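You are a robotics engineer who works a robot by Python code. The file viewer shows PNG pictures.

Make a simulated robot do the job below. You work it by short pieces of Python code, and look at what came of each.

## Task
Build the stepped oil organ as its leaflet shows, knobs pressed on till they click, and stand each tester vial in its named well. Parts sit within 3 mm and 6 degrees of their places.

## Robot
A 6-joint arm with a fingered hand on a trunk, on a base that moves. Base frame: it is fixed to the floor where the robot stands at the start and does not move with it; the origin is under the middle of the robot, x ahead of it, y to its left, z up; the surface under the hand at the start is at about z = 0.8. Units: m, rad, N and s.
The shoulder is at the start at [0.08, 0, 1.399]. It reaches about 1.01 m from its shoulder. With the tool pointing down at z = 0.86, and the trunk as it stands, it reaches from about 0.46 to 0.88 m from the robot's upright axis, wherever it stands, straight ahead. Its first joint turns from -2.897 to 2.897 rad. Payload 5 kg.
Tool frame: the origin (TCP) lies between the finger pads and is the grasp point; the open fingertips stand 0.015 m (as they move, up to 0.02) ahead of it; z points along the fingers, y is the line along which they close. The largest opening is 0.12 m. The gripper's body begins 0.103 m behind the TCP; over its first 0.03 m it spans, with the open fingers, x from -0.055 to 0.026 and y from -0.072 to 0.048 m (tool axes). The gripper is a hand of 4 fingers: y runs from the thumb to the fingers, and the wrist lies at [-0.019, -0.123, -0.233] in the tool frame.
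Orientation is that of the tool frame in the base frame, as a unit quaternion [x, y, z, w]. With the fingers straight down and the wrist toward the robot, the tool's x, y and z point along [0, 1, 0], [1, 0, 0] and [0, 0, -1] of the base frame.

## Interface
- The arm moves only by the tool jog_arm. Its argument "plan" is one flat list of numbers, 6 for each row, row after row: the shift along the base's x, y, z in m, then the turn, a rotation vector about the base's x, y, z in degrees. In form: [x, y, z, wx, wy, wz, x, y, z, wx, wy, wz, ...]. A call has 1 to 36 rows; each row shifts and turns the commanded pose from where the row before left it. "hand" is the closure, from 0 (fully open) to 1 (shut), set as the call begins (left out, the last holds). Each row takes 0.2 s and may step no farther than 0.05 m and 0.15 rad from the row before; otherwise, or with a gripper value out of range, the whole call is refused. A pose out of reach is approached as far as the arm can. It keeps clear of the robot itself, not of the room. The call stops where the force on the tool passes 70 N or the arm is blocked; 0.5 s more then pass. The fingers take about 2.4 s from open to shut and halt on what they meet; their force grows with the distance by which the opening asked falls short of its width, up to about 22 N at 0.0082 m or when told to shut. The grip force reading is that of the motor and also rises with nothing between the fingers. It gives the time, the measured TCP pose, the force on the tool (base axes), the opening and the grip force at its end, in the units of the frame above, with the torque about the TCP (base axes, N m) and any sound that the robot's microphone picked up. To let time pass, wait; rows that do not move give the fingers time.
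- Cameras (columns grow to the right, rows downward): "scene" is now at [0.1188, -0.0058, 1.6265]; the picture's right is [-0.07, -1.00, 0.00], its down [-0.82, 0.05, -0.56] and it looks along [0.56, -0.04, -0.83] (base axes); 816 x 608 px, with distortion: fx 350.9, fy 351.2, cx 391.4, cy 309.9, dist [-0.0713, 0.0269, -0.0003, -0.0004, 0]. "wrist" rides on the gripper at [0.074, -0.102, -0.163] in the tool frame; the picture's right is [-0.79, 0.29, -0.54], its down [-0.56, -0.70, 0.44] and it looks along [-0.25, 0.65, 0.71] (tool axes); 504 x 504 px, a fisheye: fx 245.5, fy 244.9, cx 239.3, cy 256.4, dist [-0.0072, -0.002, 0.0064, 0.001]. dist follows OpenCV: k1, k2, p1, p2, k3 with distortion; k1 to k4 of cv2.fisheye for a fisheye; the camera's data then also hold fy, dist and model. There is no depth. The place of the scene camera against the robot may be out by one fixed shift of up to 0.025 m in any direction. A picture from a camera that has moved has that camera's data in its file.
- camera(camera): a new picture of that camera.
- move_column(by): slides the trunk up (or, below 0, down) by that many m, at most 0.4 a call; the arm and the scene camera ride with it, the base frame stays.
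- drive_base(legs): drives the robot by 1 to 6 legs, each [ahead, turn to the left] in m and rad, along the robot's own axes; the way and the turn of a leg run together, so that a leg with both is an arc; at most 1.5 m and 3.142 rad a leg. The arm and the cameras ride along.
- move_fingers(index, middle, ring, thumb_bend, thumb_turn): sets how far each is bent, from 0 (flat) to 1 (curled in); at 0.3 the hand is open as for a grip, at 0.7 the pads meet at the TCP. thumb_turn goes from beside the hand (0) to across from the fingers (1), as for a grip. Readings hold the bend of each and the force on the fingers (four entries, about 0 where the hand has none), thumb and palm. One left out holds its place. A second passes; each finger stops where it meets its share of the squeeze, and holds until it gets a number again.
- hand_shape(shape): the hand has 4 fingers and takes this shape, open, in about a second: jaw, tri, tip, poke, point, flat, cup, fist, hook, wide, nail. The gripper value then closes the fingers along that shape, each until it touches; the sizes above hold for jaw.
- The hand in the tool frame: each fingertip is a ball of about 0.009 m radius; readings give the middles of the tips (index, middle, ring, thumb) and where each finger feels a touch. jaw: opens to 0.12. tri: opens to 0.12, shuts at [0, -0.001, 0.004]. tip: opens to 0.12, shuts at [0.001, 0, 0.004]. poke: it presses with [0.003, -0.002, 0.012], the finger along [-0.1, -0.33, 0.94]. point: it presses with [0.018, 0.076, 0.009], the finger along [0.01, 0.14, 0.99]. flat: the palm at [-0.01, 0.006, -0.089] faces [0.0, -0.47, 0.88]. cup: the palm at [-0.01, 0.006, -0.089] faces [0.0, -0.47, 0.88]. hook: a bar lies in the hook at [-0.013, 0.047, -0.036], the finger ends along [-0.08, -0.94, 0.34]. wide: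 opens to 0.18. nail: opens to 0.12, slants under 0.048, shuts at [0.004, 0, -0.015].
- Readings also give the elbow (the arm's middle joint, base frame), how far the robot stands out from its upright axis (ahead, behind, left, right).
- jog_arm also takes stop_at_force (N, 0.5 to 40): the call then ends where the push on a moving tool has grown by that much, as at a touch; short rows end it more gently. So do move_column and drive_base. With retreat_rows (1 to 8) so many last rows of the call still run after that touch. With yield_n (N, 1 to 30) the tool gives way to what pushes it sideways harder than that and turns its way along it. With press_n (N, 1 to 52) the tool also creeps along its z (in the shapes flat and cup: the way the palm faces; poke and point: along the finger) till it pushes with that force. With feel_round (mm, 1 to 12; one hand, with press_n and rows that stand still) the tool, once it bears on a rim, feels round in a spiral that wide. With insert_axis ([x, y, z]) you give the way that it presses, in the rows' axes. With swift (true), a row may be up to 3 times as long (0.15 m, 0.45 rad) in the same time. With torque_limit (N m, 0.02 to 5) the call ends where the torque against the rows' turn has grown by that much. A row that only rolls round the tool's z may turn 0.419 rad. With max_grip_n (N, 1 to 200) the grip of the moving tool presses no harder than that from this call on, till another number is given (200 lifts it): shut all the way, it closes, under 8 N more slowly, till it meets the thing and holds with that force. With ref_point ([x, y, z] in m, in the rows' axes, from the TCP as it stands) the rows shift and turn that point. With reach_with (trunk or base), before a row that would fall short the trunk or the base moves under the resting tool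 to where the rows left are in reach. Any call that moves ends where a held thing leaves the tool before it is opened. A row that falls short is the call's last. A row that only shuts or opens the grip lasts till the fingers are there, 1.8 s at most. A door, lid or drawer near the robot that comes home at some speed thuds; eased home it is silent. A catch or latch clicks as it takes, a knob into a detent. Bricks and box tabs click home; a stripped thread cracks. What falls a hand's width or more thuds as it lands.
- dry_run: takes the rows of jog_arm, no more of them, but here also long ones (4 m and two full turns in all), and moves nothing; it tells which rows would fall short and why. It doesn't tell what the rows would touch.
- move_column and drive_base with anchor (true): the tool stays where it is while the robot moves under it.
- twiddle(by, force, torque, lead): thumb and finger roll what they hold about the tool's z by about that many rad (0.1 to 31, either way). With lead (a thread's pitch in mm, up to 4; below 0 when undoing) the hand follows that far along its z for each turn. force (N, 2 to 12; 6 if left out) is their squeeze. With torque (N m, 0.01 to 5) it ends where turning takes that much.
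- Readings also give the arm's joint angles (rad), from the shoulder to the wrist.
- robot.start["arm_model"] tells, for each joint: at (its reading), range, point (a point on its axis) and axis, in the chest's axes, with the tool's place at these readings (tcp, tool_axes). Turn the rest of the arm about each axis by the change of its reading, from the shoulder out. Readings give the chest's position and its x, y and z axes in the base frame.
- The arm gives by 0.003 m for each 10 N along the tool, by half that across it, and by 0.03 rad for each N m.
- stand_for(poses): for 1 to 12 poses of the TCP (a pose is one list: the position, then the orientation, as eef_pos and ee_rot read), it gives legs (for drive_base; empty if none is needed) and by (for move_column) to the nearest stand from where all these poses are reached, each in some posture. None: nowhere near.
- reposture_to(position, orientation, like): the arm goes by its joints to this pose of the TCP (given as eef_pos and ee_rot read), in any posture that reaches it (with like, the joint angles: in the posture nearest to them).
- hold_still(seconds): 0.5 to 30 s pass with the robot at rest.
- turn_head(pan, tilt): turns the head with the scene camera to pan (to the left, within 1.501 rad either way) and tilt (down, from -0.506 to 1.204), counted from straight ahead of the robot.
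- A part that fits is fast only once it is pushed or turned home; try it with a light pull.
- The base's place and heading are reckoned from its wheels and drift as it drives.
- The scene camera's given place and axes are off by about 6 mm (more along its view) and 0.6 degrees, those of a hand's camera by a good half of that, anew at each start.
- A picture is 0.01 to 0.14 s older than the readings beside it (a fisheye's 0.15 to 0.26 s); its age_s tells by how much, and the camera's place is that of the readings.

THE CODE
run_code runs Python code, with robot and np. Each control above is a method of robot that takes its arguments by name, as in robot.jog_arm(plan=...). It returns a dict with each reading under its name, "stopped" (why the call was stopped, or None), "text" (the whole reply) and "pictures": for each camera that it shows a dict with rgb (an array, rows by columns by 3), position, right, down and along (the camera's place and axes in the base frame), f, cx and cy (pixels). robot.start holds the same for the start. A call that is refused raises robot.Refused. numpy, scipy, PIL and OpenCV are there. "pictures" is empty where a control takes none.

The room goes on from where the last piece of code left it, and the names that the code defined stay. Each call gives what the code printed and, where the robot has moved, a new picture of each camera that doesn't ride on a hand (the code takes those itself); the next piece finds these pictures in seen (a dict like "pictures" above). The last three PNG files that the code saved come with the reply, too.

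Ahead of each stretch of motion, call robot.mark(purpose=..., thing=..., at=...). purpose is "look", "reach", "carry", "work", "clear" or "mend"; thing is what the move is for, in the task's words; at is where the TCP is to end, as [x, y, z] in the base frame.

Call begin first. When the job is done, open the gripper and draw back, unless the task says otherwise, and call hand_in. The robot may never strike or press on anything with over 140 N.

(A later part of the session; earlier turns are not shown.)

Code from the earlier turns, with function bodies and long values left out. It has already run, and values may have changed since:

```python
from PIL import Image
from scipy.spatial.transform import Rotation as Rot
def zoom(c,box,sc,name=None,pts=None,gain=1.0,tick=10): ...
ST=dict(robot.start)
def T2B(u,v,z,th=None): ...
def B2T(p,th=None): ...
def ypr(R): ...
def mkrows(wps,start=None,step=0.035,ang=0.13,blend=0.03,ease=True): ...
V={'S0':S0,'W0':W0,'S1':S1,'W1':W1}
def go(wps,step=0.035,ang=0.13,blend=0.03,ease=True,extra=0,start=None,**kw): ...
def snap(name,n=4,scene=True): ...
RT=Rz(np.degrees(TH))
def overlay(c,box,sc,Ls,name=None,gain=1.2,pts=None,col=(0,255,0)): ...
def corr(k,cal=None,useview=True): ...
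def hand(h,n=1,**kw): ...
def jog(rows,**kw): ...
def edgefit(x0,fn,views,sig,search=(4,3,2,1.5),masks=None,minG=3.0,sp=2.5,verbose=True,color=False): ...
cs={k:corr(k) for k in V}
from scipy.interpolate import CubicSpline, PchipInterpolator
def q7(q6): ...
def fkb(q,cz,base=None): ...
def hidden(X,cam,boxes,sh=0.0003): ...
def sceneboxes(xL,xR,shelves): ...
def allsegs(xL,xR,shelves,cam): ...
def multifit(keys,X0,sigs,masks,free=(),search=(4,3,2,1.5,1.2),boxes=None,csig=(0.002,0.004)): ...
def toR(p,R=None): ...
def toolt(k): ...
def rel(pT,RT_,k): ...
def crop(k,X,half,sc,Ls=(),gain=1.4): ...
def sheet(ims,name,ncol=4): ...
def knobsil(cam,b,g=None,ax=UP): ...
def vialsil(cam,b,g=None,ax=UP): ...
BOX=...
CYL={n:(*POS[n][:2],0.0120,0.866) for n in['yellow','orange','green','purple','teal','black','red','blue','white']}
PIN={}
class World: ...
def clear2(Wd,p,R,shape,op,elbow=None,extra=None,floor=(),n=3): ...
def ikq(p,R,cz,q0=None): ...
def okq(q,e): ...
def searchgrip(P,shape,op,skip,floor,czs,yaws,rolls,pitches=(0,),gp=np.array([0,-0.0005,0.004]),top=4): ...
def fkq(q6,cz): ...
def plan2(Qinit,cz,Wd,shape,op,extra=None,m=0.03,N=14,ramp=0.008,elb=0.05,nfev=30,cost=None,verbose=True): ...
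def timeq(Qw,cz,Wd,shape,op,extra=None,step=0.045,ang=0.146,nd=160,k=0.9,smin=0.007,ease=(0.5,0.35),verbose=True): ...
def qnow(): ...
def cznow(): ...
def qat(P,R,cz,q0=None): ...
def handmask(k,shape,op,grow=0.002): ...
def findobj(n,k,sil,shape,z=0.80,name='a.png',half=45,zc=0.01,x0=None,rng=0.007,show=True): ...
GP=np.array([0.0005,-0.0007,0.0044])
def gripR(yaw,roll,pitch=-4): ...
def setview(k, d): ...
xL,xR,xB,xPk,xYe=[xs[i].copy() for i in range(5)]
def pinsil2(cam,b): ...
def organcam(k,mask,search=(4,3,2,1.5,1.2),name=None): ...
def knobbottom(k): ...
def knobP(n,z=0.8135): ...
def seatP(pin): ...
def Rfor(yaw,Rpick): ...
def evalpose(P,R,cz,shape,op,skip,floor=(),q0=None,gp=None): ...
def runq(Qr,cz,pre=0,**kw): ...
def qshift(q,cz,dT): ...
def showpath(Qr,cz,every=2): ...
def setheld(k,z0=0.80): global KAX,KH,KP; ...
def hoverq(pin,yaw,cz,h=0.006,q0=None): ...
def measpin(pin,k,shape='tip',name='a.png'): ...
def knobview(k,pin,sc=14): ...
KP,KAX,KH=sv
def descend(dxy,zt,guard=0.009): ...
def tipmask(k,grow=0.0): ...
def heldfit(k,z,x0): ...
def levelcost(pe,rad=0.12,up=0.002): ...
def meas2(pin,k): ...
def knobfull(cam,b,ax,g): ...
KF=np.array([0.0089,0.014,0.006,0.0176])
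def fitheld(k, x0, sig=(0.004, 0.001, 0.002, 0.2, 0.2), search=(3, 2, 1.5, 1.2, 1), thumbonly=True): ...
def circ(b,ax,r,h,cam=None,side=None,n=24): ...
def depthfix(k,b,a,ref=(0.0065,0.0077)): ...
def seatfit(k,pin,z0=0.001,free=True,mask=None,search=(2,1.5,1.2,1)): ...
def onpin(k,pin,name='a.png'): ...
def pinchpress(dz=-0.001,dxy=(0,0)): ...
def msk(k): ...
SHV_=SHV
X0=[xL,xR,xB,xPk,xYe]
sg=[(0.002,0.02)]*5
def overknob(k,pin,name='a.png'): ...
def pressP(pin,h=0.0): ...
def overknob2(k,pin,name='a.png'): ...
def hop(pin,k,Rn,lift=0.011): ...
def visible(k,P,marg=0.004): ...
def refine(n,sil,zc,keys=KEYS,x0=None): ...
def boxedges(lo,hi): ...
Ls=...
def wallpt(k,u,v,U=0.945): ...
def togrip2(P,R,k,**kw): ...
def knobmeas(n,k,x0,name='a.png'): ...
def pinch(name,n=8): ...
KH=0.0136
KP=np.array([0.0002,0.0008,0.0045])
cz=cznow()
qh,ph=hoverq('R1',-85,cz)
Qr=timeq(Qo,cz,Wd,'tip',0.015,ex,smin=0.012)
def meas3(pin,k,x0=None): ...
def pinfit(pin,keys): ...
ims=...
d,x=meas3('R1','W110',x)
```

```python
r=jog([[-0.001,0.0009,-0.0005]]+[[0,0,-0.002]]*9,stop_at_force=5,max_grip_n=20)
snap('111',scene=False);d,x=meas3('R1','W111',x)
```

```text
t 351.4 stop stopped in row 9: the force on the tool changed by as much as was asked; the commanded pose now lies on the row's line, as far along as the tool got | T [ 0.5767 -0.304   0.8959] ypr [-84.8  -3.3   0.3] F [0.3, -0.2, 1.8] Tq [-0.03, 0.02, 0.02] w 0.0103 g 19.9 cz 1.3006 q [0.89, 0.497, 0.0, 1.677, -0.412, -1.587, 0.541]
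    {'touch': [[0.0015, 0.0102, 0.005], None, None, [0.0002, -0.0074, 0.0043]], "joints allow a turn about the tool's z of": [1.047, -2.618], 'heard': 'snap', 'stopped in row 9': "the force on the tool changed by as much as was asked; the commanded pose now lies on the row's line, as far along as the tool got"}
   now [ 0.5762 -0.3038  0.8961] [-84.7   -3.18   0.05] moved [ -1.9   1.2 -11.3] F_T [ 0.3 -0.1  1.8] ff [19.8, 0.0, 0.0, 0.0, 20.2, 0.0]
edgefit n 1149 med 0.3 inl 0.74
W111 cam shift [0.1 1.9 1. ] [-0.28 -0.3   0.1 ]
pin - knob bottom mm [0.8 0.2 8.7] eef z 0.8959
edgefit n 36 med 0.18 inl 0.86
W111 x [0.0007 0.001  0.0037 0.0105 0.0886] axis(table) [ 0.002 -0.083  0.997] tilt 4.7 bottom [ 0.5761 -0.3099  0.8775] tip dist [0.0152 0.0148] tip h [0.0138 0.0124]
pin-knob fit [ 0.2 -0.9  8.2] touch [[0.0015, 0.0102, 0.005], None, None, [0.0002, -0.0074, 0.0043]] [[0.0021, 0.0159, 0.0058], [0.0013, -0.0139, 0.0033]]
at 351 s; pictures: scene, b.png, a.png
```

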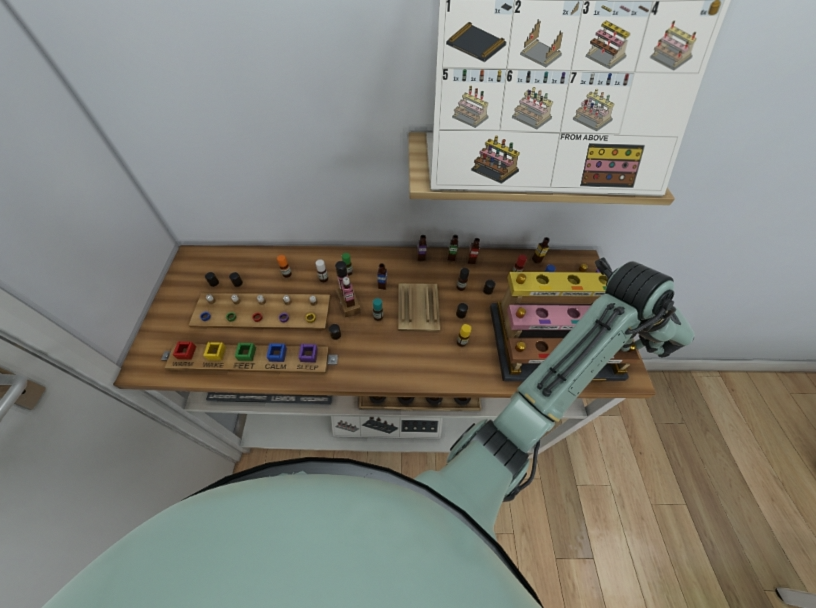

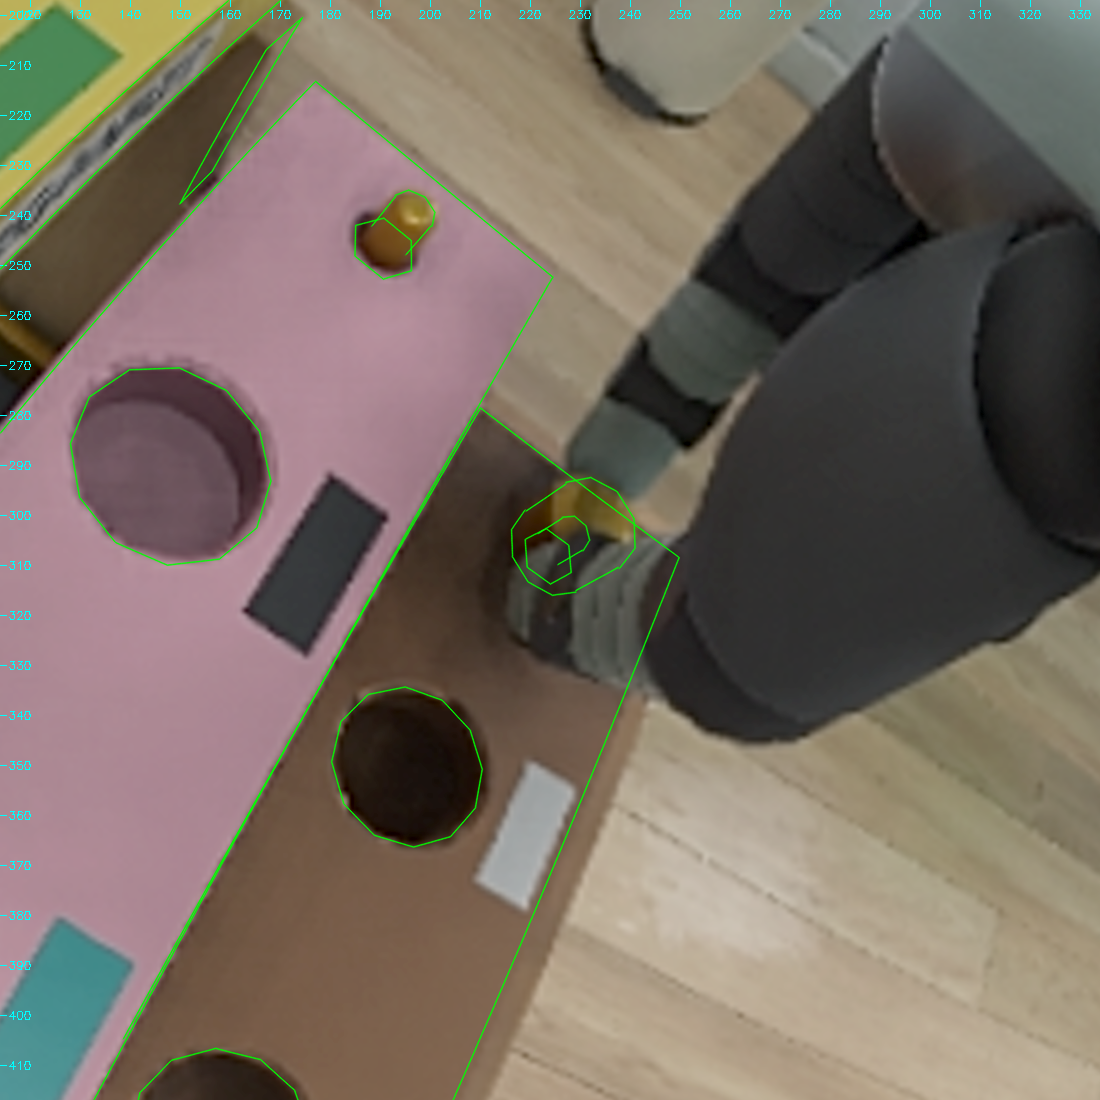

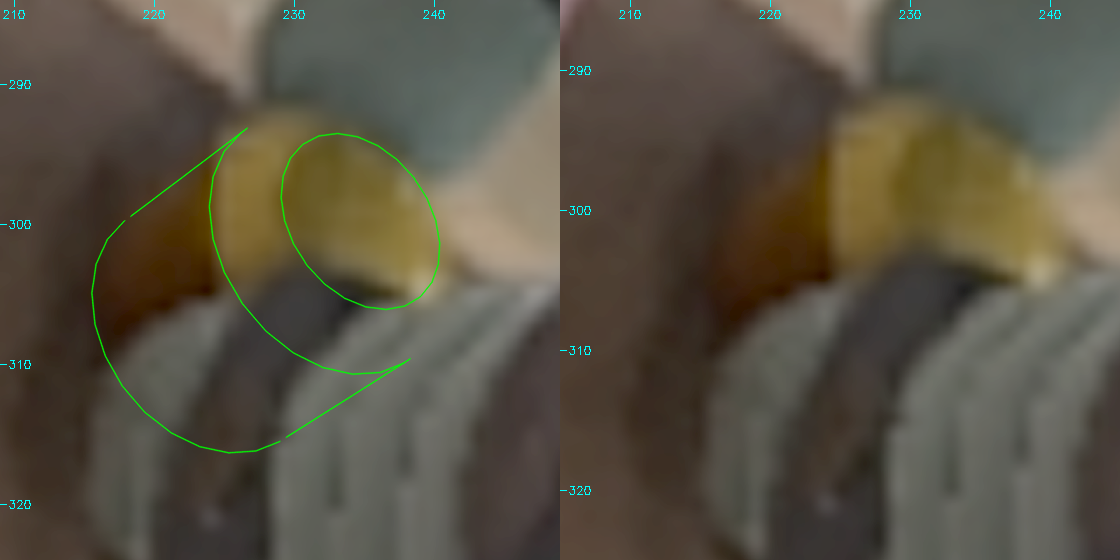

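```python
r=jog([[0,0,0.001]]*6,stop_at_force=4.5)
if r['stopped'] and 'heard' not in r:
    robot.mark(purpose='clear',thing='brass knob',at=list(ST['eef_pos']))
    hand(0.75,1)
CYL['pinR1']=(PIN['R1'][0],PIN['R1'][1],0.009,PIN['R1'][2]+0.009)
BOX['wshelf']=([0.741,-0.315,1.121],[0.95,0.166,1.137])
print('k5');out=searchgrip(knobP('k5'),'tip',0.029,('k5',),('table',),(1.30,1.24),range(-160,-85,5),(-5,0,5,10,15),(4,-3,-10,-17),top=10)
print('k6');out=searchgrip(knobP('k6'),'tip',0.029,('k6',),('table',),(1.30,1.24,1.18),range(-140,30,10),(-30,-20,-10,0,10,20),(4,-3,-12,-20),top=12)
```

```text
t 352.9 stop None | T [ 0.5783 -0.3047  0.8992] ypr [-84.5  -3.1   0. ] F [0.0, -0.6, -4.0] Tq [0.01, 0.03, -0.03] w 0.0102 g 20.0 cz 1.3005 q [0.888, 0.503, 0.0, 1.681, -0.412, -1.597, 0.536]
    {'touch': [[0.0028, 0.0103, 0.0049], None, None, [0.0006, -0.0081, 0.005]], "joints allow a turn about the tool's z of": [1.047, -2.618]}
   now [ 0.5777 -0.3041  0.8995] [-84.6   -3.15   0.16] moved [ 1.5 -0.3  3.4] F_T [ 0.1 -0.6 -4. ] ff [18.9, 0.1, 0.0, 0.0, 19.3, 0.0]
k5
   yaw -120 roll 10 pitch -10 [(1.3, 16), (1.24, 16)] red 16(29) shY 17(40) base 18(22)
   yaw -115 roll 10 pitch -17 [(1.3, 16), (1.24, 16)] blue 16(4) chL3 18(43) red 20(28)
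   yaw -120 roll 10 pitch -17 [(1.3, 15), (1.24, 15)] wall 15(51) red 16(29) blue 19(4)
   yaw -115 roll 10 pitch -10 [(1.3, 15), (1.24, 15)] shY 15(40) blue 15(4) chL3 17(43)
   yaw -125 roll 15 pitch -17 [(1.3, 15), (1.24, 15)] chL3 15(40) red 15(29) chL2 17(40)
   yaw -120 roll 5 pitch -3 [(1.3, 14), (1.24, 14)] red 14(31) blue 15(5) shY 16(40)
   yaw -125 roll 15 pitch -10 [(1.3, 13), (1.24, 13)] chL3 13(43) base 14(22) red 15(29)
   yaw -110 roll 10 pitch -17 [(1.3, 13), (1.24, 13)] chL3 13(43) blue 13(4) shY 17(40)
   yaw -125 roll 10 pitch -3 [(1.3, 13), (1.24, 13)] red 13(29) shY 14(40) base 15(22)
   yaw -120 roll 15 pitch -17 [(1.3, 13), (1.24, 13)] chL3 13(43) chL2 16(40) base 17(22)
k6
   yaw -40 roll -20 pitch -12 [(1.24, 24), (1.18, 4)] pinL3 24(57) purple 25(19) shY 25(56)
   yaw -30 roll -20 pitch -3 [(1.18, 20)] wall 20(8) purple 22(29) table 30(3)
   yaw -40 roll -10 pitch -12 [(1.24, 18), (1.18, 11)] purple 18(19) shY 23(50) table 27(30)
   yaw -30 roll -20 pitch -12 [(1.24, 18), (1.18, 3)] shY 18(50) purple 21(29) table 26(30)
   yaw -50 roll -10 pitch -12 [(1.24, 17), (1.18, 13)] purple 17(19) table 27(30) shY 32(56)
   yaw -60 roll -10 pitch -12 [(1.18, 16)] pinL3 16(58) purple 17(19) table 27(30)
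   yaw -20 roll -30 pitch -3 [(1.18, 16)] pinL3 16(58) purple 18(29) shY 19(58)
   yaw -20 roll -20 pitch -3 [(1.18, 15)] purple 15(29) wall 22(4) table 30(3)
   yaw -10 roll -30 pitch 4 [(1.18, 13)] purple 13(29) wall 19(8) table 22(3)
   yaw -30 roll -30 pitch -3 [(1.18, 13)] wall 13(8) pinL3 21(58) purple 24(28)
   yaw -50 roll -20 pitch -12 [(1.18, 10)] pinL3 10(58) wall 23(8) shY 24(57)
   yaw -60 roll -10 pitch -20 [(1.24, 1), (1.18, -20)] pinL3 1(57) shY 13(56) purple 13(20)
at 353 s; pictures: scene
```

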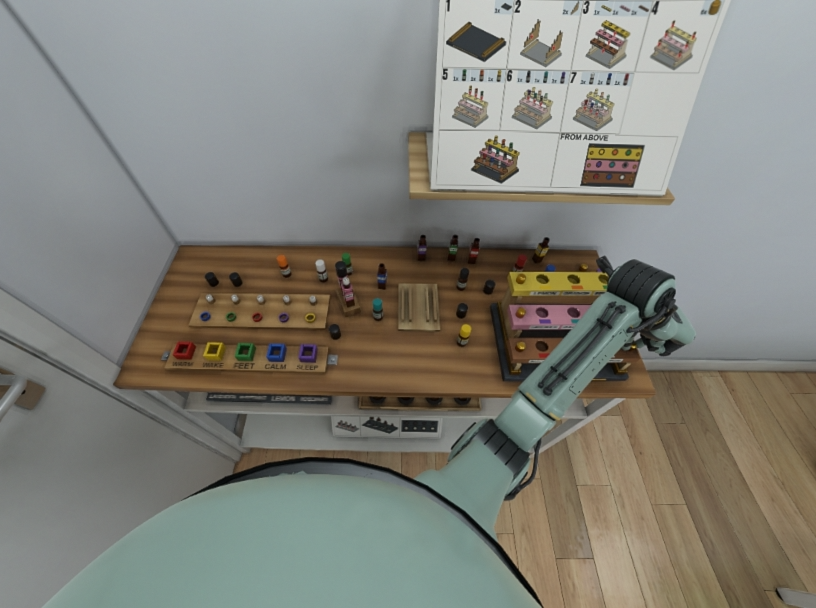

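```python
snap('112',scene=False);d,x=meas3('R1','W112',x)
robot.mark(purpose='clear',thing='brass knob',at=list(ST['eef_pos']))
jog([[0,0,-0.0015],[0,0,0],[0,0,0]],hand=0.755)
snap('113',scene=False);d=onpin('W113','R1',name='b.png')
```

```text
edgefit n 1125 med 0.33 inl 0.69
W112 cam shift [2.3 1.9 2.2] [-0.32 -0.06  0.44]
pin - knob bottom mm [ 1.4 -0.2  6.9] eef z 0.8992
edgefit n 33 med 0.13 inl 0.94
W112 x [ 0.0005  0.0007  0.0042 -0.064   0.0738] axis(table) [ 0.068 -0.064  0.996] tilt 5.4 bottom [ 0.5743 -0.3096  0.8788] tip dist [0.015  0.0157] tip h [0.0144 0.0124]
pin-knob fit [ 2.1 -1.2  6.9] touch [[0.0028, 0.0103, 0.0049], None, None, [0.0006, -0.0081, 0.005]] [[0.0018, 0.0156, 0.0056], [0.0017, -0.015, 0.004]]
t 353.9 stop None | T [ 0.5779 -0.3039  0.9   ] ypr [-84.6  -3.2   0.1] F [0.2, 0.2, 0.5] Tq [-0.01, 0.02, -0.01] w 0.0199 g 0.0 cz 1.3005 q [0.89, 0.504, 0.0, 1.681, -0.412, -1.595, 0.538]
    {'mean force': [0.22, 0.43, -0.57], "joints allow a turn about the tool's z of": [1.047, -2.618]}
   now [ 0.5766 -0.3038  0.8995] [-84.69  -3.15   0.12] moved [-1.1  0.3  0.1] F_T [ 0.1  0.5 -0.6] ff [0.0, 0.0, 0.0, 0.1, 0.0, 0.0]
edgefit n 1133 med 0.3 inl 0.77
W113 cam shift [-0.1  2.9 -0.3] [-0.36 -0.27  0.04]
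W113 R1 knob offset mm [0.1 0.5 2.3]
offset table mm [-0.1 -0.1 -4.9] tool [-0.1 -0.2  4.9] eef z 0.9
at 354 s; pictures: scene, a.png, b.png
```

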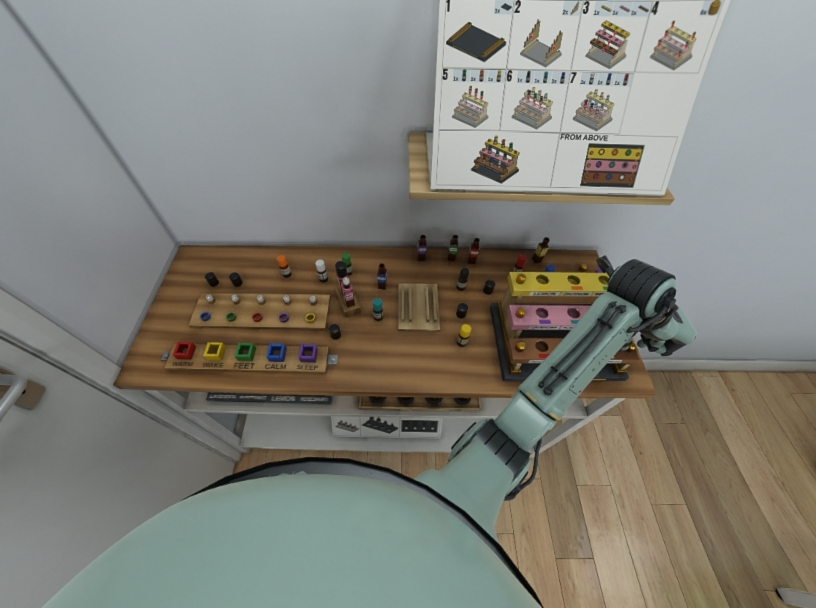

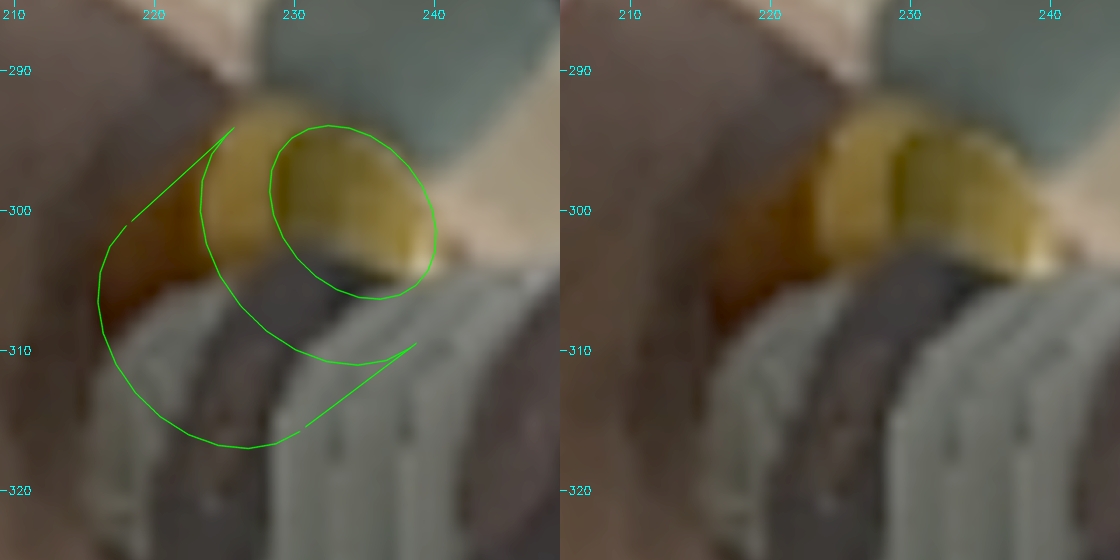

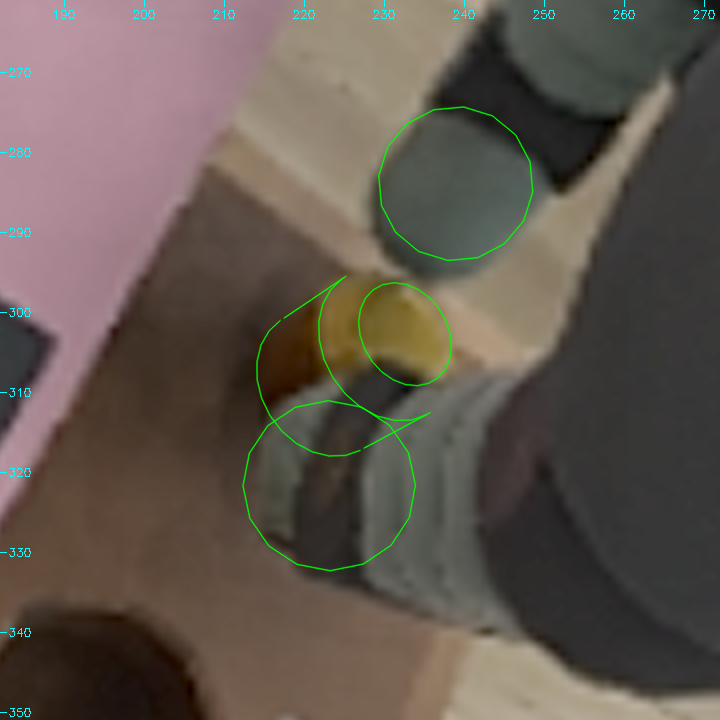

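```python
snap('114');V['W114']['st']=dict(V['W114']['st']);V['W114']['st']['gripper_width']=0.029;V['W114']['st']['fingertips']=V['W106']['st']['fingertips']
d=onpin('W114','R1',name='b.png')
SHV={}
def msk(k):
    m=handmask(k,'tip',round(V[k]['st']['gripper_width'],3));m[285:322,205:245]=True;return m
for keys in (['W109','W110'],['W112'],['W114']):
    x_,fn_=multifit(keys,X0,sg,{k:msk(k) for k in keys},free=(),search=(2,1.5,1.2))
SHV=SHV_
Image.fromarray(np.hstack([zoom(V[k],(0,130,300,504),2,gain=1.3,tick=50) for k in ('W110','W114')])).save('a.png')
```

```text
edgefit n 1136 med 0.31 inl 0.77
W114 cam shift [-0.1  2.9 -0.3] [-0.36 -0.28  0.04]
W114 R1 knob offset mm [0.1 0.2 2.1]
offset table mm [-0.1 -0.4 -5. ] tool [-0.2  0.1  5. ] eef z 0.9
edgefit n 2326 med 0.1 inl 0.9
0 [ 0.6335 -0.0728  0.8221] [-0.13  0.03 -0.27]
1 [ 0.6338 -0.3122  0.8212] [ 0.5   0.71 -0.88]
2 [ 0.5752 -0.1915  0.8777] [-0.32  3.88  0.43]
3 [ 0.6342 -0.1913  0.9187] [0.49 1.33 0.38]
4 [ 0.6922 -0.1915  0.958 ] [0.41 0.28 0.53]
edgefit n 1223 med 0.1 inl 0.9
0 [ 0.6335 -0.0728  0.8221] [-0.13  0.03 -0.27]
1 [ 0.631  -0.3098  0.8181] [ 3.57  2.64 -0.66]
2 [ 0.5751 -0.1909  0.8775] [-1.09  5.79  0.52]
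3 [ 0.634  -0.191   0.9187] [0.22 2.06 0.38]
4 [ 0.6922 -0.1916  0.9576] [0.3  0.49 0.65]
edgefit n 1174 med 0.14 inl 0.9
0 [ 0.6335 -0.0728  0.8221] [-0.13  0.03 -0.27]
1 [ 0.6322 -0.3096  0.8205] [ 0.02  1.17 -0.42]
2 [ 0.5752 -0.1916  0.8775] [-0.13  3.12  0.4 ]
3 [ 0.6342 -0.1912  0.9189] [0.63 0.89 0.42]
4 [ 0.6922 -0.1914  0.9582] [ 0.5  -0.    0.53]
at 354 s; pictures: b.png, a.png
```

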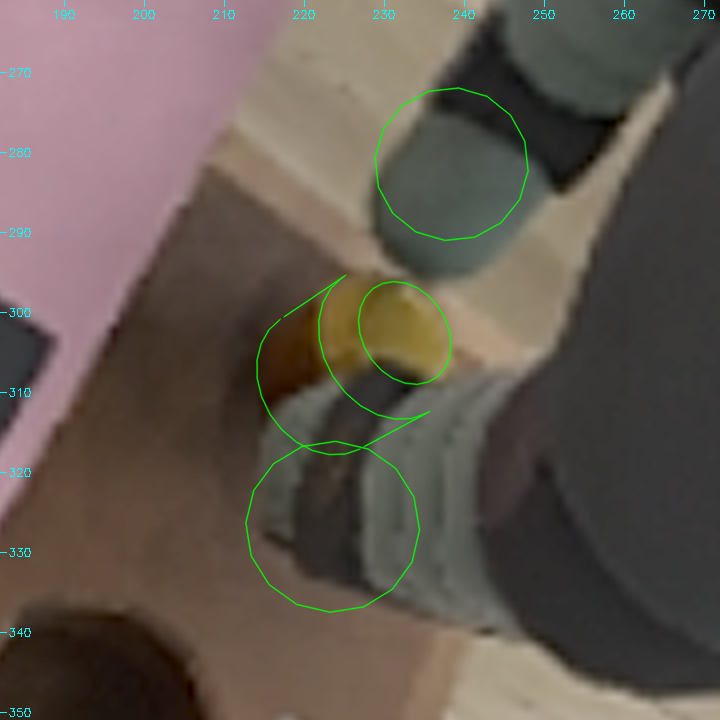

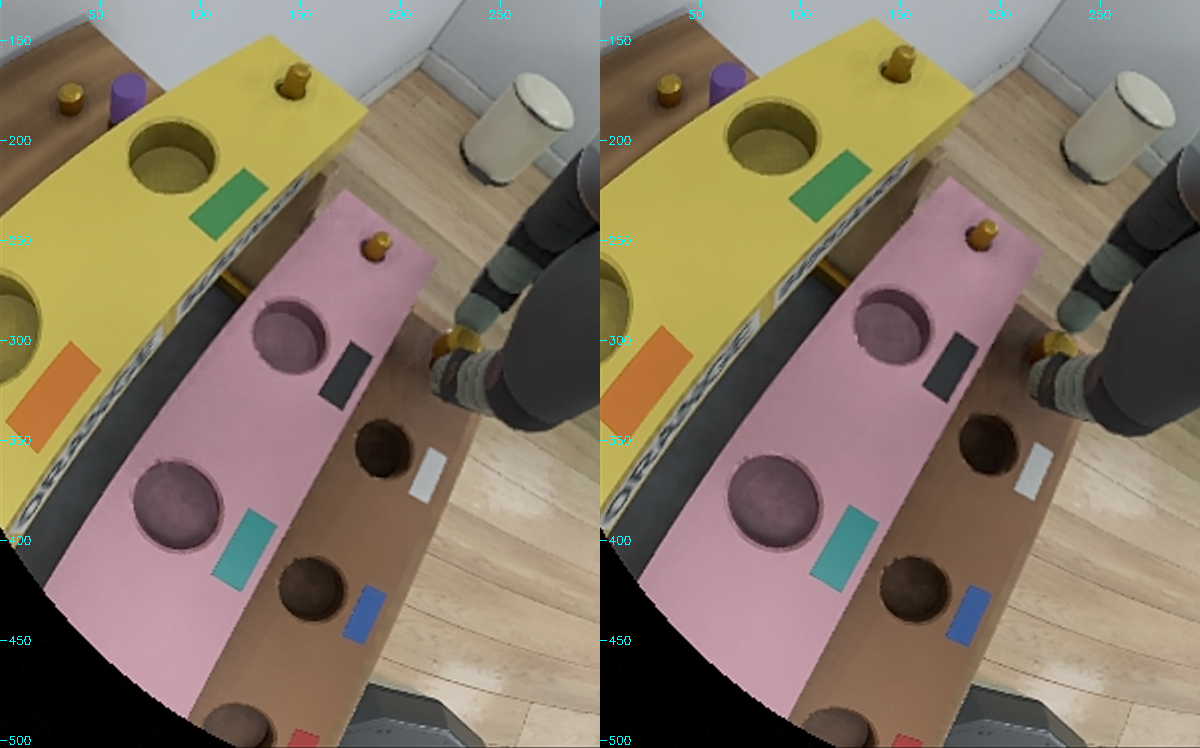

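```python
cz=cznow();op=0.029
for yaw,roll,pitch in ((-120,5,-3),(-120,7,-3),(-122,7,-4),(-118,7,-4),(-120,8,-5)):
    a=evalpose(knobP('k5'),gripR(yaw,roll,pitch),cz,'tip',op,('k5',),('table',));print(yaw,roll,pitch,a and (a[1],a[2].round(2)))
qg=qat(knobP('k5'),gripR(-120,7,-4),cz)
for h,pitch,roll in ((0.02,-8,7),(0.03,-12,7),(0.035,-16,9),(0.045,-20,10),(0.06,-25,10)):
    a=evalpose(knobP('k5')+[0,0,h],gripR(-119,roll,pitch),cz,'tip',op,(),q0=q7(qg));print(h,pitch,a and (a[1],a[2].round(2)))
Wd=World(())
qh=qat(knobP('k5')+[0,0,0.035],gripR(-119,9,-16),cz,qg)
q0=qnow();q1=qshift(q0,cz,[0,0,0.018])
Qi=[q1,qat(T2B(0.57,-0.2,0.95),gripR(-90,2,-13),cz,q0),qat(T2B(0.60,-0.06,0.975),gripR(-88,7,-20),cz,q0),qat(T2B(0.68,-0.005,0.965),gripR(-85,9,-27),cz,q0),qat(T2B(0.78,-0.03,0.92),gripR(-95,8,-35),cz,qg),qat(T2B(0.795,-0.11,0.89),gripR(-112,10,-28),cz,qg),qh]
Qo=plan2(Qi,cz,Wd,'tip',op,m=0.03,N=22,nfev=50)
Qr=timeq(np.vstack([q0,Qo]),cz,Wd,'tip',op,smin=0.012);showpath(Qr,cz)
```

```text
-120 5 -3 ('red 14(31) blue 15(5) shY 15(40)', array([ 0.41,  0.92,  0.  ,  0.65, -0.7 , -1.61,  1.77]))
-120 7 -3 ('shY 13(40) red 16(29) blue 17(5)', array([ 0.41,  0.87,  0.  ,  0.72, -0.71, -1.62,  1.77]))
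-122 7 -4 ('red 14(29) shY 15(40) base 18(22)', array([ 0.41,  0.91,  0.  ,  0.65, -0.72, -1.62,  1.82]))
-118 7 -4 ('shY 13(40) blue 16(5) red 17(29)', array([ 0.41,  0.85,  0.  ,  0.76, -0.73, -1.61,  1.74]))
-120 8 -5 ('shY 14(40) red 16(29) blue 18(4)', array([ 0.4 ,  0.86,  0.  ,  0.73, -0.74, -1.61,  1.79]))
0.02 -8 ('shY 5(37) k5 12(27) red 16(29)', array([ 0.38,  0.88,  0.  ,  0.74, -0.79, -1.65,  1.75]))
0.03 -12 ('shY 7(37) wall 16(51) red 16(29)', array([ 0.36,  0.89,  0.  ,  0.71, -0.86, -1.66,  1.76]))
0.035 -16 ('shY 7(37) wall 16(51) red 17(29)', array([ 0.34,  0.87,  0.  ,  0.72, -0.94, -1.65,  1.79]))
0.045 -20 ('shY 9(37) wall 14(51) red 18(29)', array([ 0.32,  0.87,  0.  ,  0.72, -1.01, -1.66,  1.8 ]))
0.06 -25 ('wall 9(51) shY 14(37) red 19(28)', array([ 0.3 ,  0.89,  0.  ,  0.66, -1.09, -1.67,  1.82]))
opt 5.1s 0.445
rows 26 len 0.59 pinR1 3@0%(0) shY 7@100%(37) shB 11@0%(27) wall 17@100%(51) red 17@100%(29) blue 20@100%(1) q6 -1.71 q4 0.72
   [ 0.576 -0.308  0.902] [-85.  -3.   0.] [ 0.89  0.5   1.68 -0.41 -1.6   0.54]
   [ 0.576 -0.308  0.919] [-85.  -3.   0.] [ 0.89  0.53  1.7  -0.41 -1.63  0.52]
   [ 0.573 -0.278  0.94 ] [-88.  -8.   0.] [ 0.82  0.48  1.83 -0.53 -1.68  0.57]
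   [ 0.582 -0.226  0.962] [-90. -14.   2.] [ 0.68  0.41  1.96 -0.69 -1.71  0.64]
   [ 0.602 -0.164  0.984] [-90. -21.   4.] [ 0.5   0.34  2.07 -0.87 -1.7   0.73]
   [ 0.632 -0.096  1.004] [-87. -31.   6.] [ 0.28  0.28  2.09 -1.09 -1.65  0.84]
   [ 0.667 -0.054  1.008] [-84. -38.   5.] [ 0.14  0.28  2.   -1.24 -1.59  0.93]
   [ 0.712 -0.034  0.995] [-83. -42.   3.] [ 0.08  0.34  1.81 -1.34 -1.56  1.03]
   [ 0.752 -0.045  0.969] [-85. -43.  -2.] [ 0.1   0.44  1.57 -1.36 -1.55  1.09]
   [ 0.782 -0.074  0.937] [-87. -41.  -6.] [ 0.15  0.55  1.31 -1.34 -1.54  1.16]
   [ 0.796 -0.106  0.901] [-91. -35.  -6.] [ 0.21  0.66  1.08 -1.25 -1.55  1.28]
   [ 0.795 -0.135  0.867] [-101.  -26.    0.] [ 0.28  0.76  0.88 -1.11 -1.6   1.5 ]
   [ 0.793 -0.148  0.854] [-111.  -20.    6.] [ 0.33  0.84  0.77 -0.99 -1.64  1.7 ]
   [ 0.794 -0.152  0.853] [-116.  -16.    9.] [ 0.34  0.87  0.72 -0.94 -1.65  1.79]
at 354 s; pictures: none, as the robot has not moved
```

```python
Rg=gripR(-120,5,-4);qg=qat(knobP('k5',0.8175),Rg,cz)
qh=qat(knobP('k5')+[0,0,0.022],gripR(-116,2,-11),cz,qg)
print(evalpose(knobP('k5')+[0,0,0.022],gripR(-116,2,-11),cz,'tip',op,(),q0=q7(qg)))
Qo=plan2(np.vstack([Qo[:-3],qh,qg]),cz,Wd,'tip',op,m=0.03,N=26,nfev=50)
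Qr=timeq(np.vstack([q0,Qo]),cz,Wd,'tip',op,smin=0.012)
for q in Qr[14:]:
    p,R,el=fkq(q,cz);print(B2T(p).round(3),ypr(R).round(0),clear2(Wd,p,R,'tip',op,el,n=4)[1])
```

```text
(np.float64(0.009061652656768743), 'wall 9(51) k5 12(27) shY 13(37)', array([ 0.3741,  0.9544,  0.    ,  0.5756, -0.8329, -1.6307,  1.726 ]))
opt 2.5s 0.823
rows 27 len 0.61 pinR1 3@0%(0) k5 5@98%(27) table 7@97%(27) shB 11@0%(27) shY 13@94%(37) blue 13@93%(4) q6 -1.67 q4 0.64
[ 0.717 -0.036  0.993] [-80. -41.   3.] wshelf 29(35) pinL3 29(0) shY 31(27) leaf 48(35)
[ 0.737 -0.038  0.978] [-81. -41.   2.] shY 28(27) pinL3 35(0) wshelf 35(35) chL3 42(27)
[ 0.757 -0.047  0.962] [-83. -41.   1.] pinL3 31(22) wshelf 31(50) shY 35(27) chL3 40(27)
[ 0.775 -0.058  0.947] [-85. -40.  -1.] shY 28(21) wshelf 29(50) pinL3 29(22) chL3 47(21)
[ 0.79  -0.072  0.933] [-88. -37.  -2.] shY 30(22) wshelf 30(50) pinL3 39(22) chL3 40(21)
[ 0.798 -0.09   0.916] [-92. -34.  -3.] shY 31(22) wshelf 34(50) chL3 36(21) wall 45(51)
[ 0.8   -0.108  0.894] [-94. -31.  -4.] shY 33(22) wall 35(51) chL3 39(20) red 40(0)
[ 0.8   -0.12   0.869] [-96. -26.  -2.] red 28(0) shY 29(37) wall 29(51) c3 31(29)
[ 0.802 -0.129  0.851] [-101.  -20.    1.] wall 22(51) shY 24(37) blue 25(2) c3 28(29)
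[ 0.799 -0.138  0.838] [-106.  -16.    3.] k5 13(0) blue 17(2) shY 17(37) table 20(27)
[ 0.795 -0.146  0.83 ] [-110.  -13.    4.] k5 6(0) table 12(27) shY 13(37) blue 13(4)
[ 0.792 -0.151  0.823] [-115.   -9.    4.] k5 6(27) table 7(27) shY 13(37) blue 14(4)
[ 0.793 -0.153  0.822] [-118.   -6.    5.] k5 5(27) table 7(27) shY 13(37) blue 16(4)
[ 0.794 -0.152  0.822] [-120.   -4.    5.] k5 6(27) table 8(27) shY 14(37) red 14(31)
at 354 s; pictures: none, as the robot has not moved
```

```python
def cutat(Qo,cz,P):
    s=np.r_[0,np.cumsum(np.linalg.norm(np.diff(Qo,axis=0),axis=1)+1e-6)];sp=PchipInterpolator(s,Qo);ss=np.linspace(0,s[-1],400);Qd=sp(ss)
    i=np.argmin([np.linalg.norm(B2T(fkq(q,cz)[0])-P) for q in Qd]);return np.vstack([Qo[s<ss[i]-0.03],Qd[i]]),np.vstack([Qd[i],Qo[s>ss[i]+0.03]])
Qa,Qb=cutat(Qo,cz,np.array([0.8,-0.122,0.866]))
Qr=timeq(np.vstack([q0,Qa]),cz,Wd,'tip',op,smin=0.012)
robot.mark(purpose='reach',thing='brass knob',at=list(toR(knobP('k5')).round(3)))
if runq(Qr,cz,pre=1,hand=0.745):
    snap('115');cs['W115']=corr('W115')
    for n,sil,zc in (('red',vialsil,0.03),('blue',vialsil,0.03),('purple',vialsil,0.03),('k6',knobsil,0.01)):
        findobj(n,'W115',sil,'tip',zc=zc,rng=0.007,show=False)
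    xy=findobj('k5','W115',knobsil,'tip',rng=0.007)
    A=allsegs(xL,xR,[xB,xPk,xYe],cs['W115']['position']);B=sceneboxes(xL,xR,[xB,xPk,xYe]);c=cs['W115'];A=A[~(hidden(A[:,0],c['position'],B)|hidden(A[:,1],c['position'],B))]
    Image.fromarray(overlay(cs['W115'],(0,0,504,504),2,Ls+list(A),gain=1.3)).save('b.png')
```

```text
rows 22 len 0.56 pinR1 3@0%(0) shB 11@0%(27) shP 20@0%(1) chR2 21@0%(0) shY 27@100%(37) red 27@100%(0) q6 -1.67 q4 0.95
t 359.2 stop None | T [ 0.8014 -0.1164  0.8635] ypr [-96.7 -24.5  -2.3] F [-0.4, 0.3, -0.1] Tq [0.01, -0.02, -0.01] w 0.0289 g 0.0 cz 1.3005 q [0.271, 0.744, 0.0, 0.937, -1.073, -1.581, 1.405]
    {"joints allow a turn about the tool's z of": [0.349, -2.967]}
red [ 0.8447 -0.1392] grid [ 0.845  -0.1389] score 0.33 vis 1.00 was [ 0.846  -0.1379] tool [ 0.8006 -0.1239  0.8642]
blue [ 0.8116 -0.2039] grid [ 0.8117 -0.2035] score 0.28 vis 1.00 was [ 0.8132 -0.204 ] tool [ 0.8006 -0.1239  0.8642]
purple [ 0.8011 -0.3259] grid [ 0.8018 -0.3233] score 0.36 vis 1.00 was [ 0.8028 -0.3303] tool [ 0.8006 -0.1239  0.8642]
k6 [ 0.8645 -0.3238] grid [ 0.8641 -0.3221] score 0.37 vis 1.00 was [ 0.8661 -0.3286] tool [ 0.8006 -0.1239  0.8642]
k5 [ 0.7943 -0.1527] grid [ 0.7945 -0.1521] score 0.38 vis 0.93 was [ 0.795  -0.1526] tool [ 0.8006 -0.1239  0.8642]
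at 359 s; pictures: scene, a.png, b.png
```

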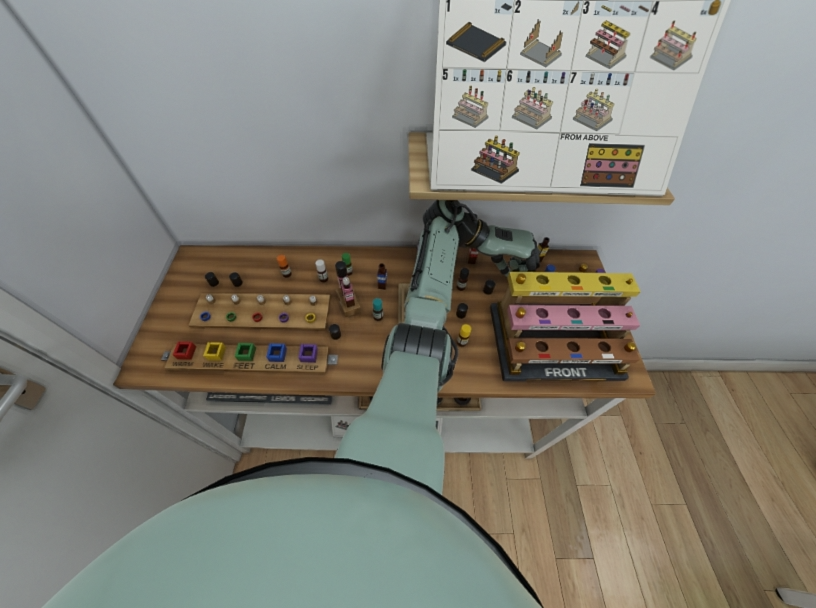

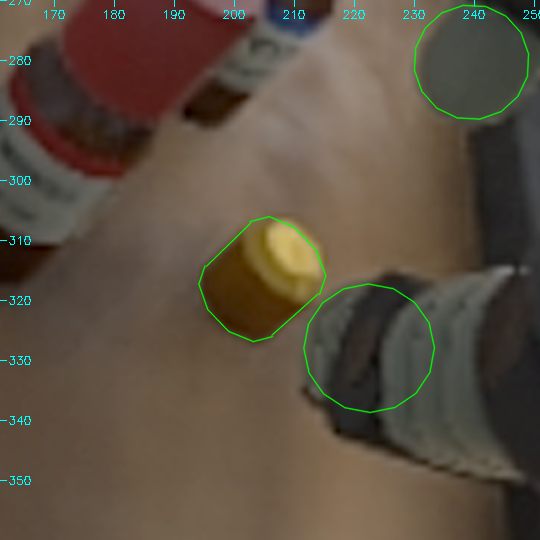

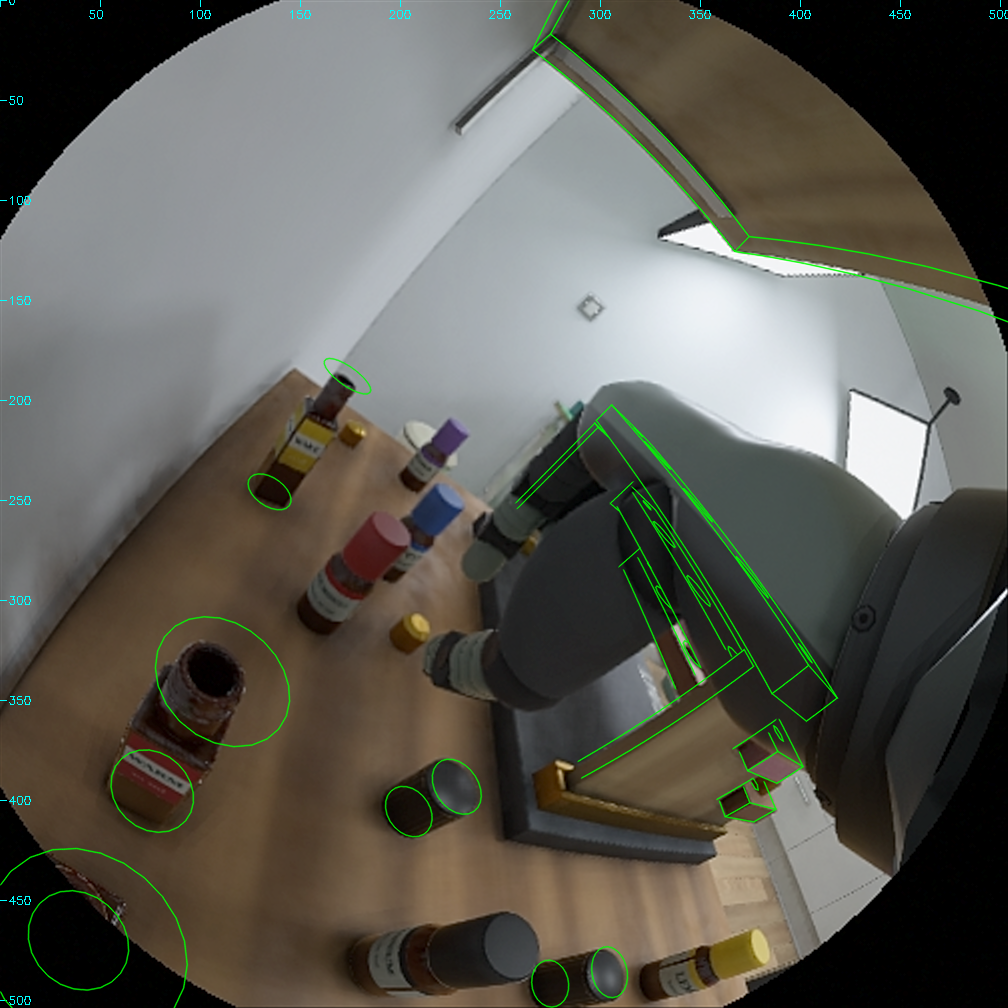

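```python
def chkpath(W_,start,Wd,shape,op,extra=None,step=0.012,ang=0.1,blend=0.008,n=3):
    rows=mkrows(W_,start=start,step=step,ang=ang,blend=blend);pp,RR=start[0].copy(),start[1].copy();q=q7(qnow());mins=[]
    for rw in rows:
        pp=pp+rw[:3];RR=Rot.from_rotvec(rw[3:],degrees=True).as_matrix()@RR;q,e=ikq(pp,RR,cznow(),q)
        m,s=clear2(Wd,pp,RR,shape,op,fkb(q,cznow())[2][3],extra=extra,n=n);mins.append(m);print('  ',B2T(pp).round(3),ypr(RR).round(0),s,'SHORT' if e>1e-3 else '')
    return min(mins)
def gp2(P,R): return (T2B(*P)-R@GP,R)
W_=[gp2((0.7975,-0.144,0.841),gripR(-107,2,-17)),gp2((0.795,-0.1515,0.828),gripR(-115,4,-10)),gp2((0.7945,-0.1527,0.8172),gripR(-120,5,-4))]
m=chkpath(W_,toolt('W115'),World(()),'tip',0.029,n=4)
if m>0.004:
    go([rel(a,b,'W115') for a,b in W_],step=0.012,ang=0.1,blend=0.008)
    snap('116');xy,d=knobmeas('k5','W116',xy)
```

```text
[ 0.8   -0.128  0.86 ] [-99. -23.  -1.] wall 24(51) shY 26(37) red 30(0) c3 30(29) 
   [ 0.798 -0.136  0.852] [-103.  -20.    0.] wall 21(51) blue 21(2) shY 21(37) red 28(27) 
   [ 0.797 -0.143  0.845] [-107.  -17.    2.] blue 15(2) shY 17(37) wall 19(51) k5 21(27) 
   [ 0.796 -0.147  0.838] [-111.  -13.    3.] shY 13(37) blue 14(3) k5 14(27) wall 17(51) 
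   [ 0.794 -0.151  0.832] [-115.  -10.    4.] k5 9(27) shY 11(37) blue 14(4) table 16(27) 
   [ 0.794 -0.152  0.825] [-118.   -6.    5.] k5 6(27) table 10(27) shY 12(37) blue 15(4) 
   [ 0.794 -0.153  0.822] [-120.   -4.    5.] k5 6(27) table 8(27) shY 14(37) red 15(31) 
t 361.0 stop None | T [ 0.7932 -0.1445  0.8232] ypr [-119.1   -4.     5.5] F [0.9, 0.1, 0.5] Tq [0.0, 0.0, 0.01] w 0.0289 g 0.1 cz 1.3005 q [0.405, 0.901, 0.0, 0.684, -0.721, -1.634, 1.765]
    {"joints allow a turn about the tool's z of": [0.175, -2.967]}
   now [ 0.793  -0.1446  0.8213] [-119.15   -3.98    5.27] err mm [0.9 1.3 0.3] rows 7
k5 [ 0.7948 -0.154 ] grid [ 0.7948 -0.1542] score 0.36 vis 0.85 was [ 0.7943 -0.1527] tool [ 0.7938 -0.1515  0.8215]
[ 0.7949 -0.154 ] tips [[0.0013, 0.0252, 0.0043], [0.0001, -0.0259, 0.0046]]
offset table mm [ 0.1 -2.4 -3.6] tool [0.9 1.7 3.8] eef z 0.8232
at 361 s; pictures: scene, a.png
```

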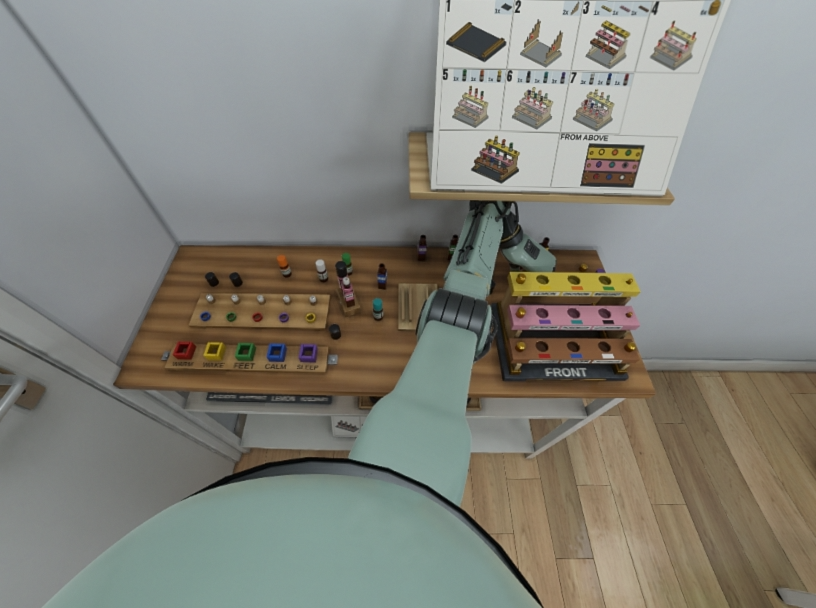

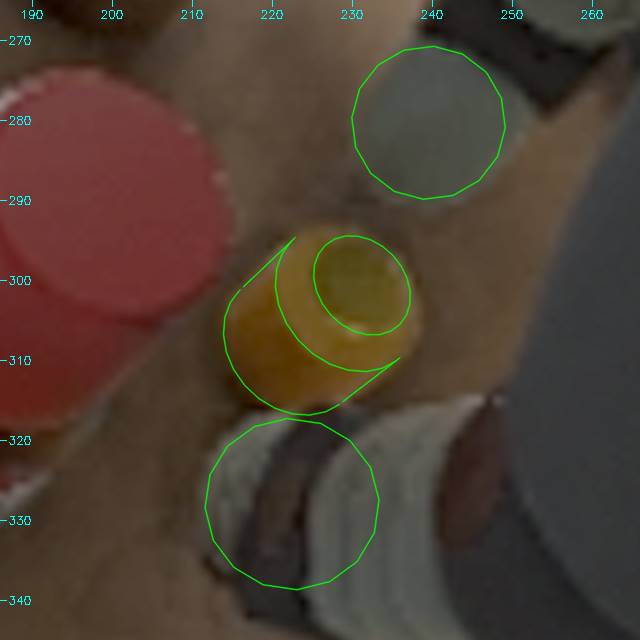

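```python
jog([[0.0001,-0.0022,-0.0015],[0,0,-0.0014],[0,0,-0.0012]],stop_at_force=2)
snap('117',scene=False);xy,d=knobmeas('k5','W117',xy)
p,R=toolt('W117')
if abs((R.T@RT@(d*[1,1,0]))[0])<0.0011 and abs(d[2])<0.0016: x,b,a=pinch('118',7)
```

```text
t 362.1 stop None | T [ 0.7928 -0.1472  0.8174] ypr [-119.    -4.1    5.2] F [0.6, 0.2, 0.2] Tq [-0.03, -0.02, -0.02] w 0.0289 g 0.1 cz 1.3005 q [0.408, 0.909, 0.0, 0.654, -0.721, -1.614, 1.775]
    {"joints allow a turn about the tool's z of": [0.0, -2.967]}
   now [ 0.7935 -0.1457  0.8183] [-119.15   -4.1     5.34] moved [ 0.6 -1.2 -3. ] F_T [0.6 0.3 0.2] ff [0.0, 0.1, 0.1, 0.1, 0.1, 0.0]
k5 [ 0.7941 -0.1524] grid [ 0.7944 -0.153 ] score 0.34 vis 0.74 was [ 0.7949 -0.154 ] tool [ 0.7944 -0.1527  0.8184]
[ 0.7941 -0.1524] tips [[0.0013, 0.0252, 0.0043], [0.0001, -0.0259, 0.0046]]
offset table mm [-1.3  0.4 -0.6] tool [-1.3  0.3  0.5] eef z 0.8174
at 362 s; pictures: scene, a.png
```

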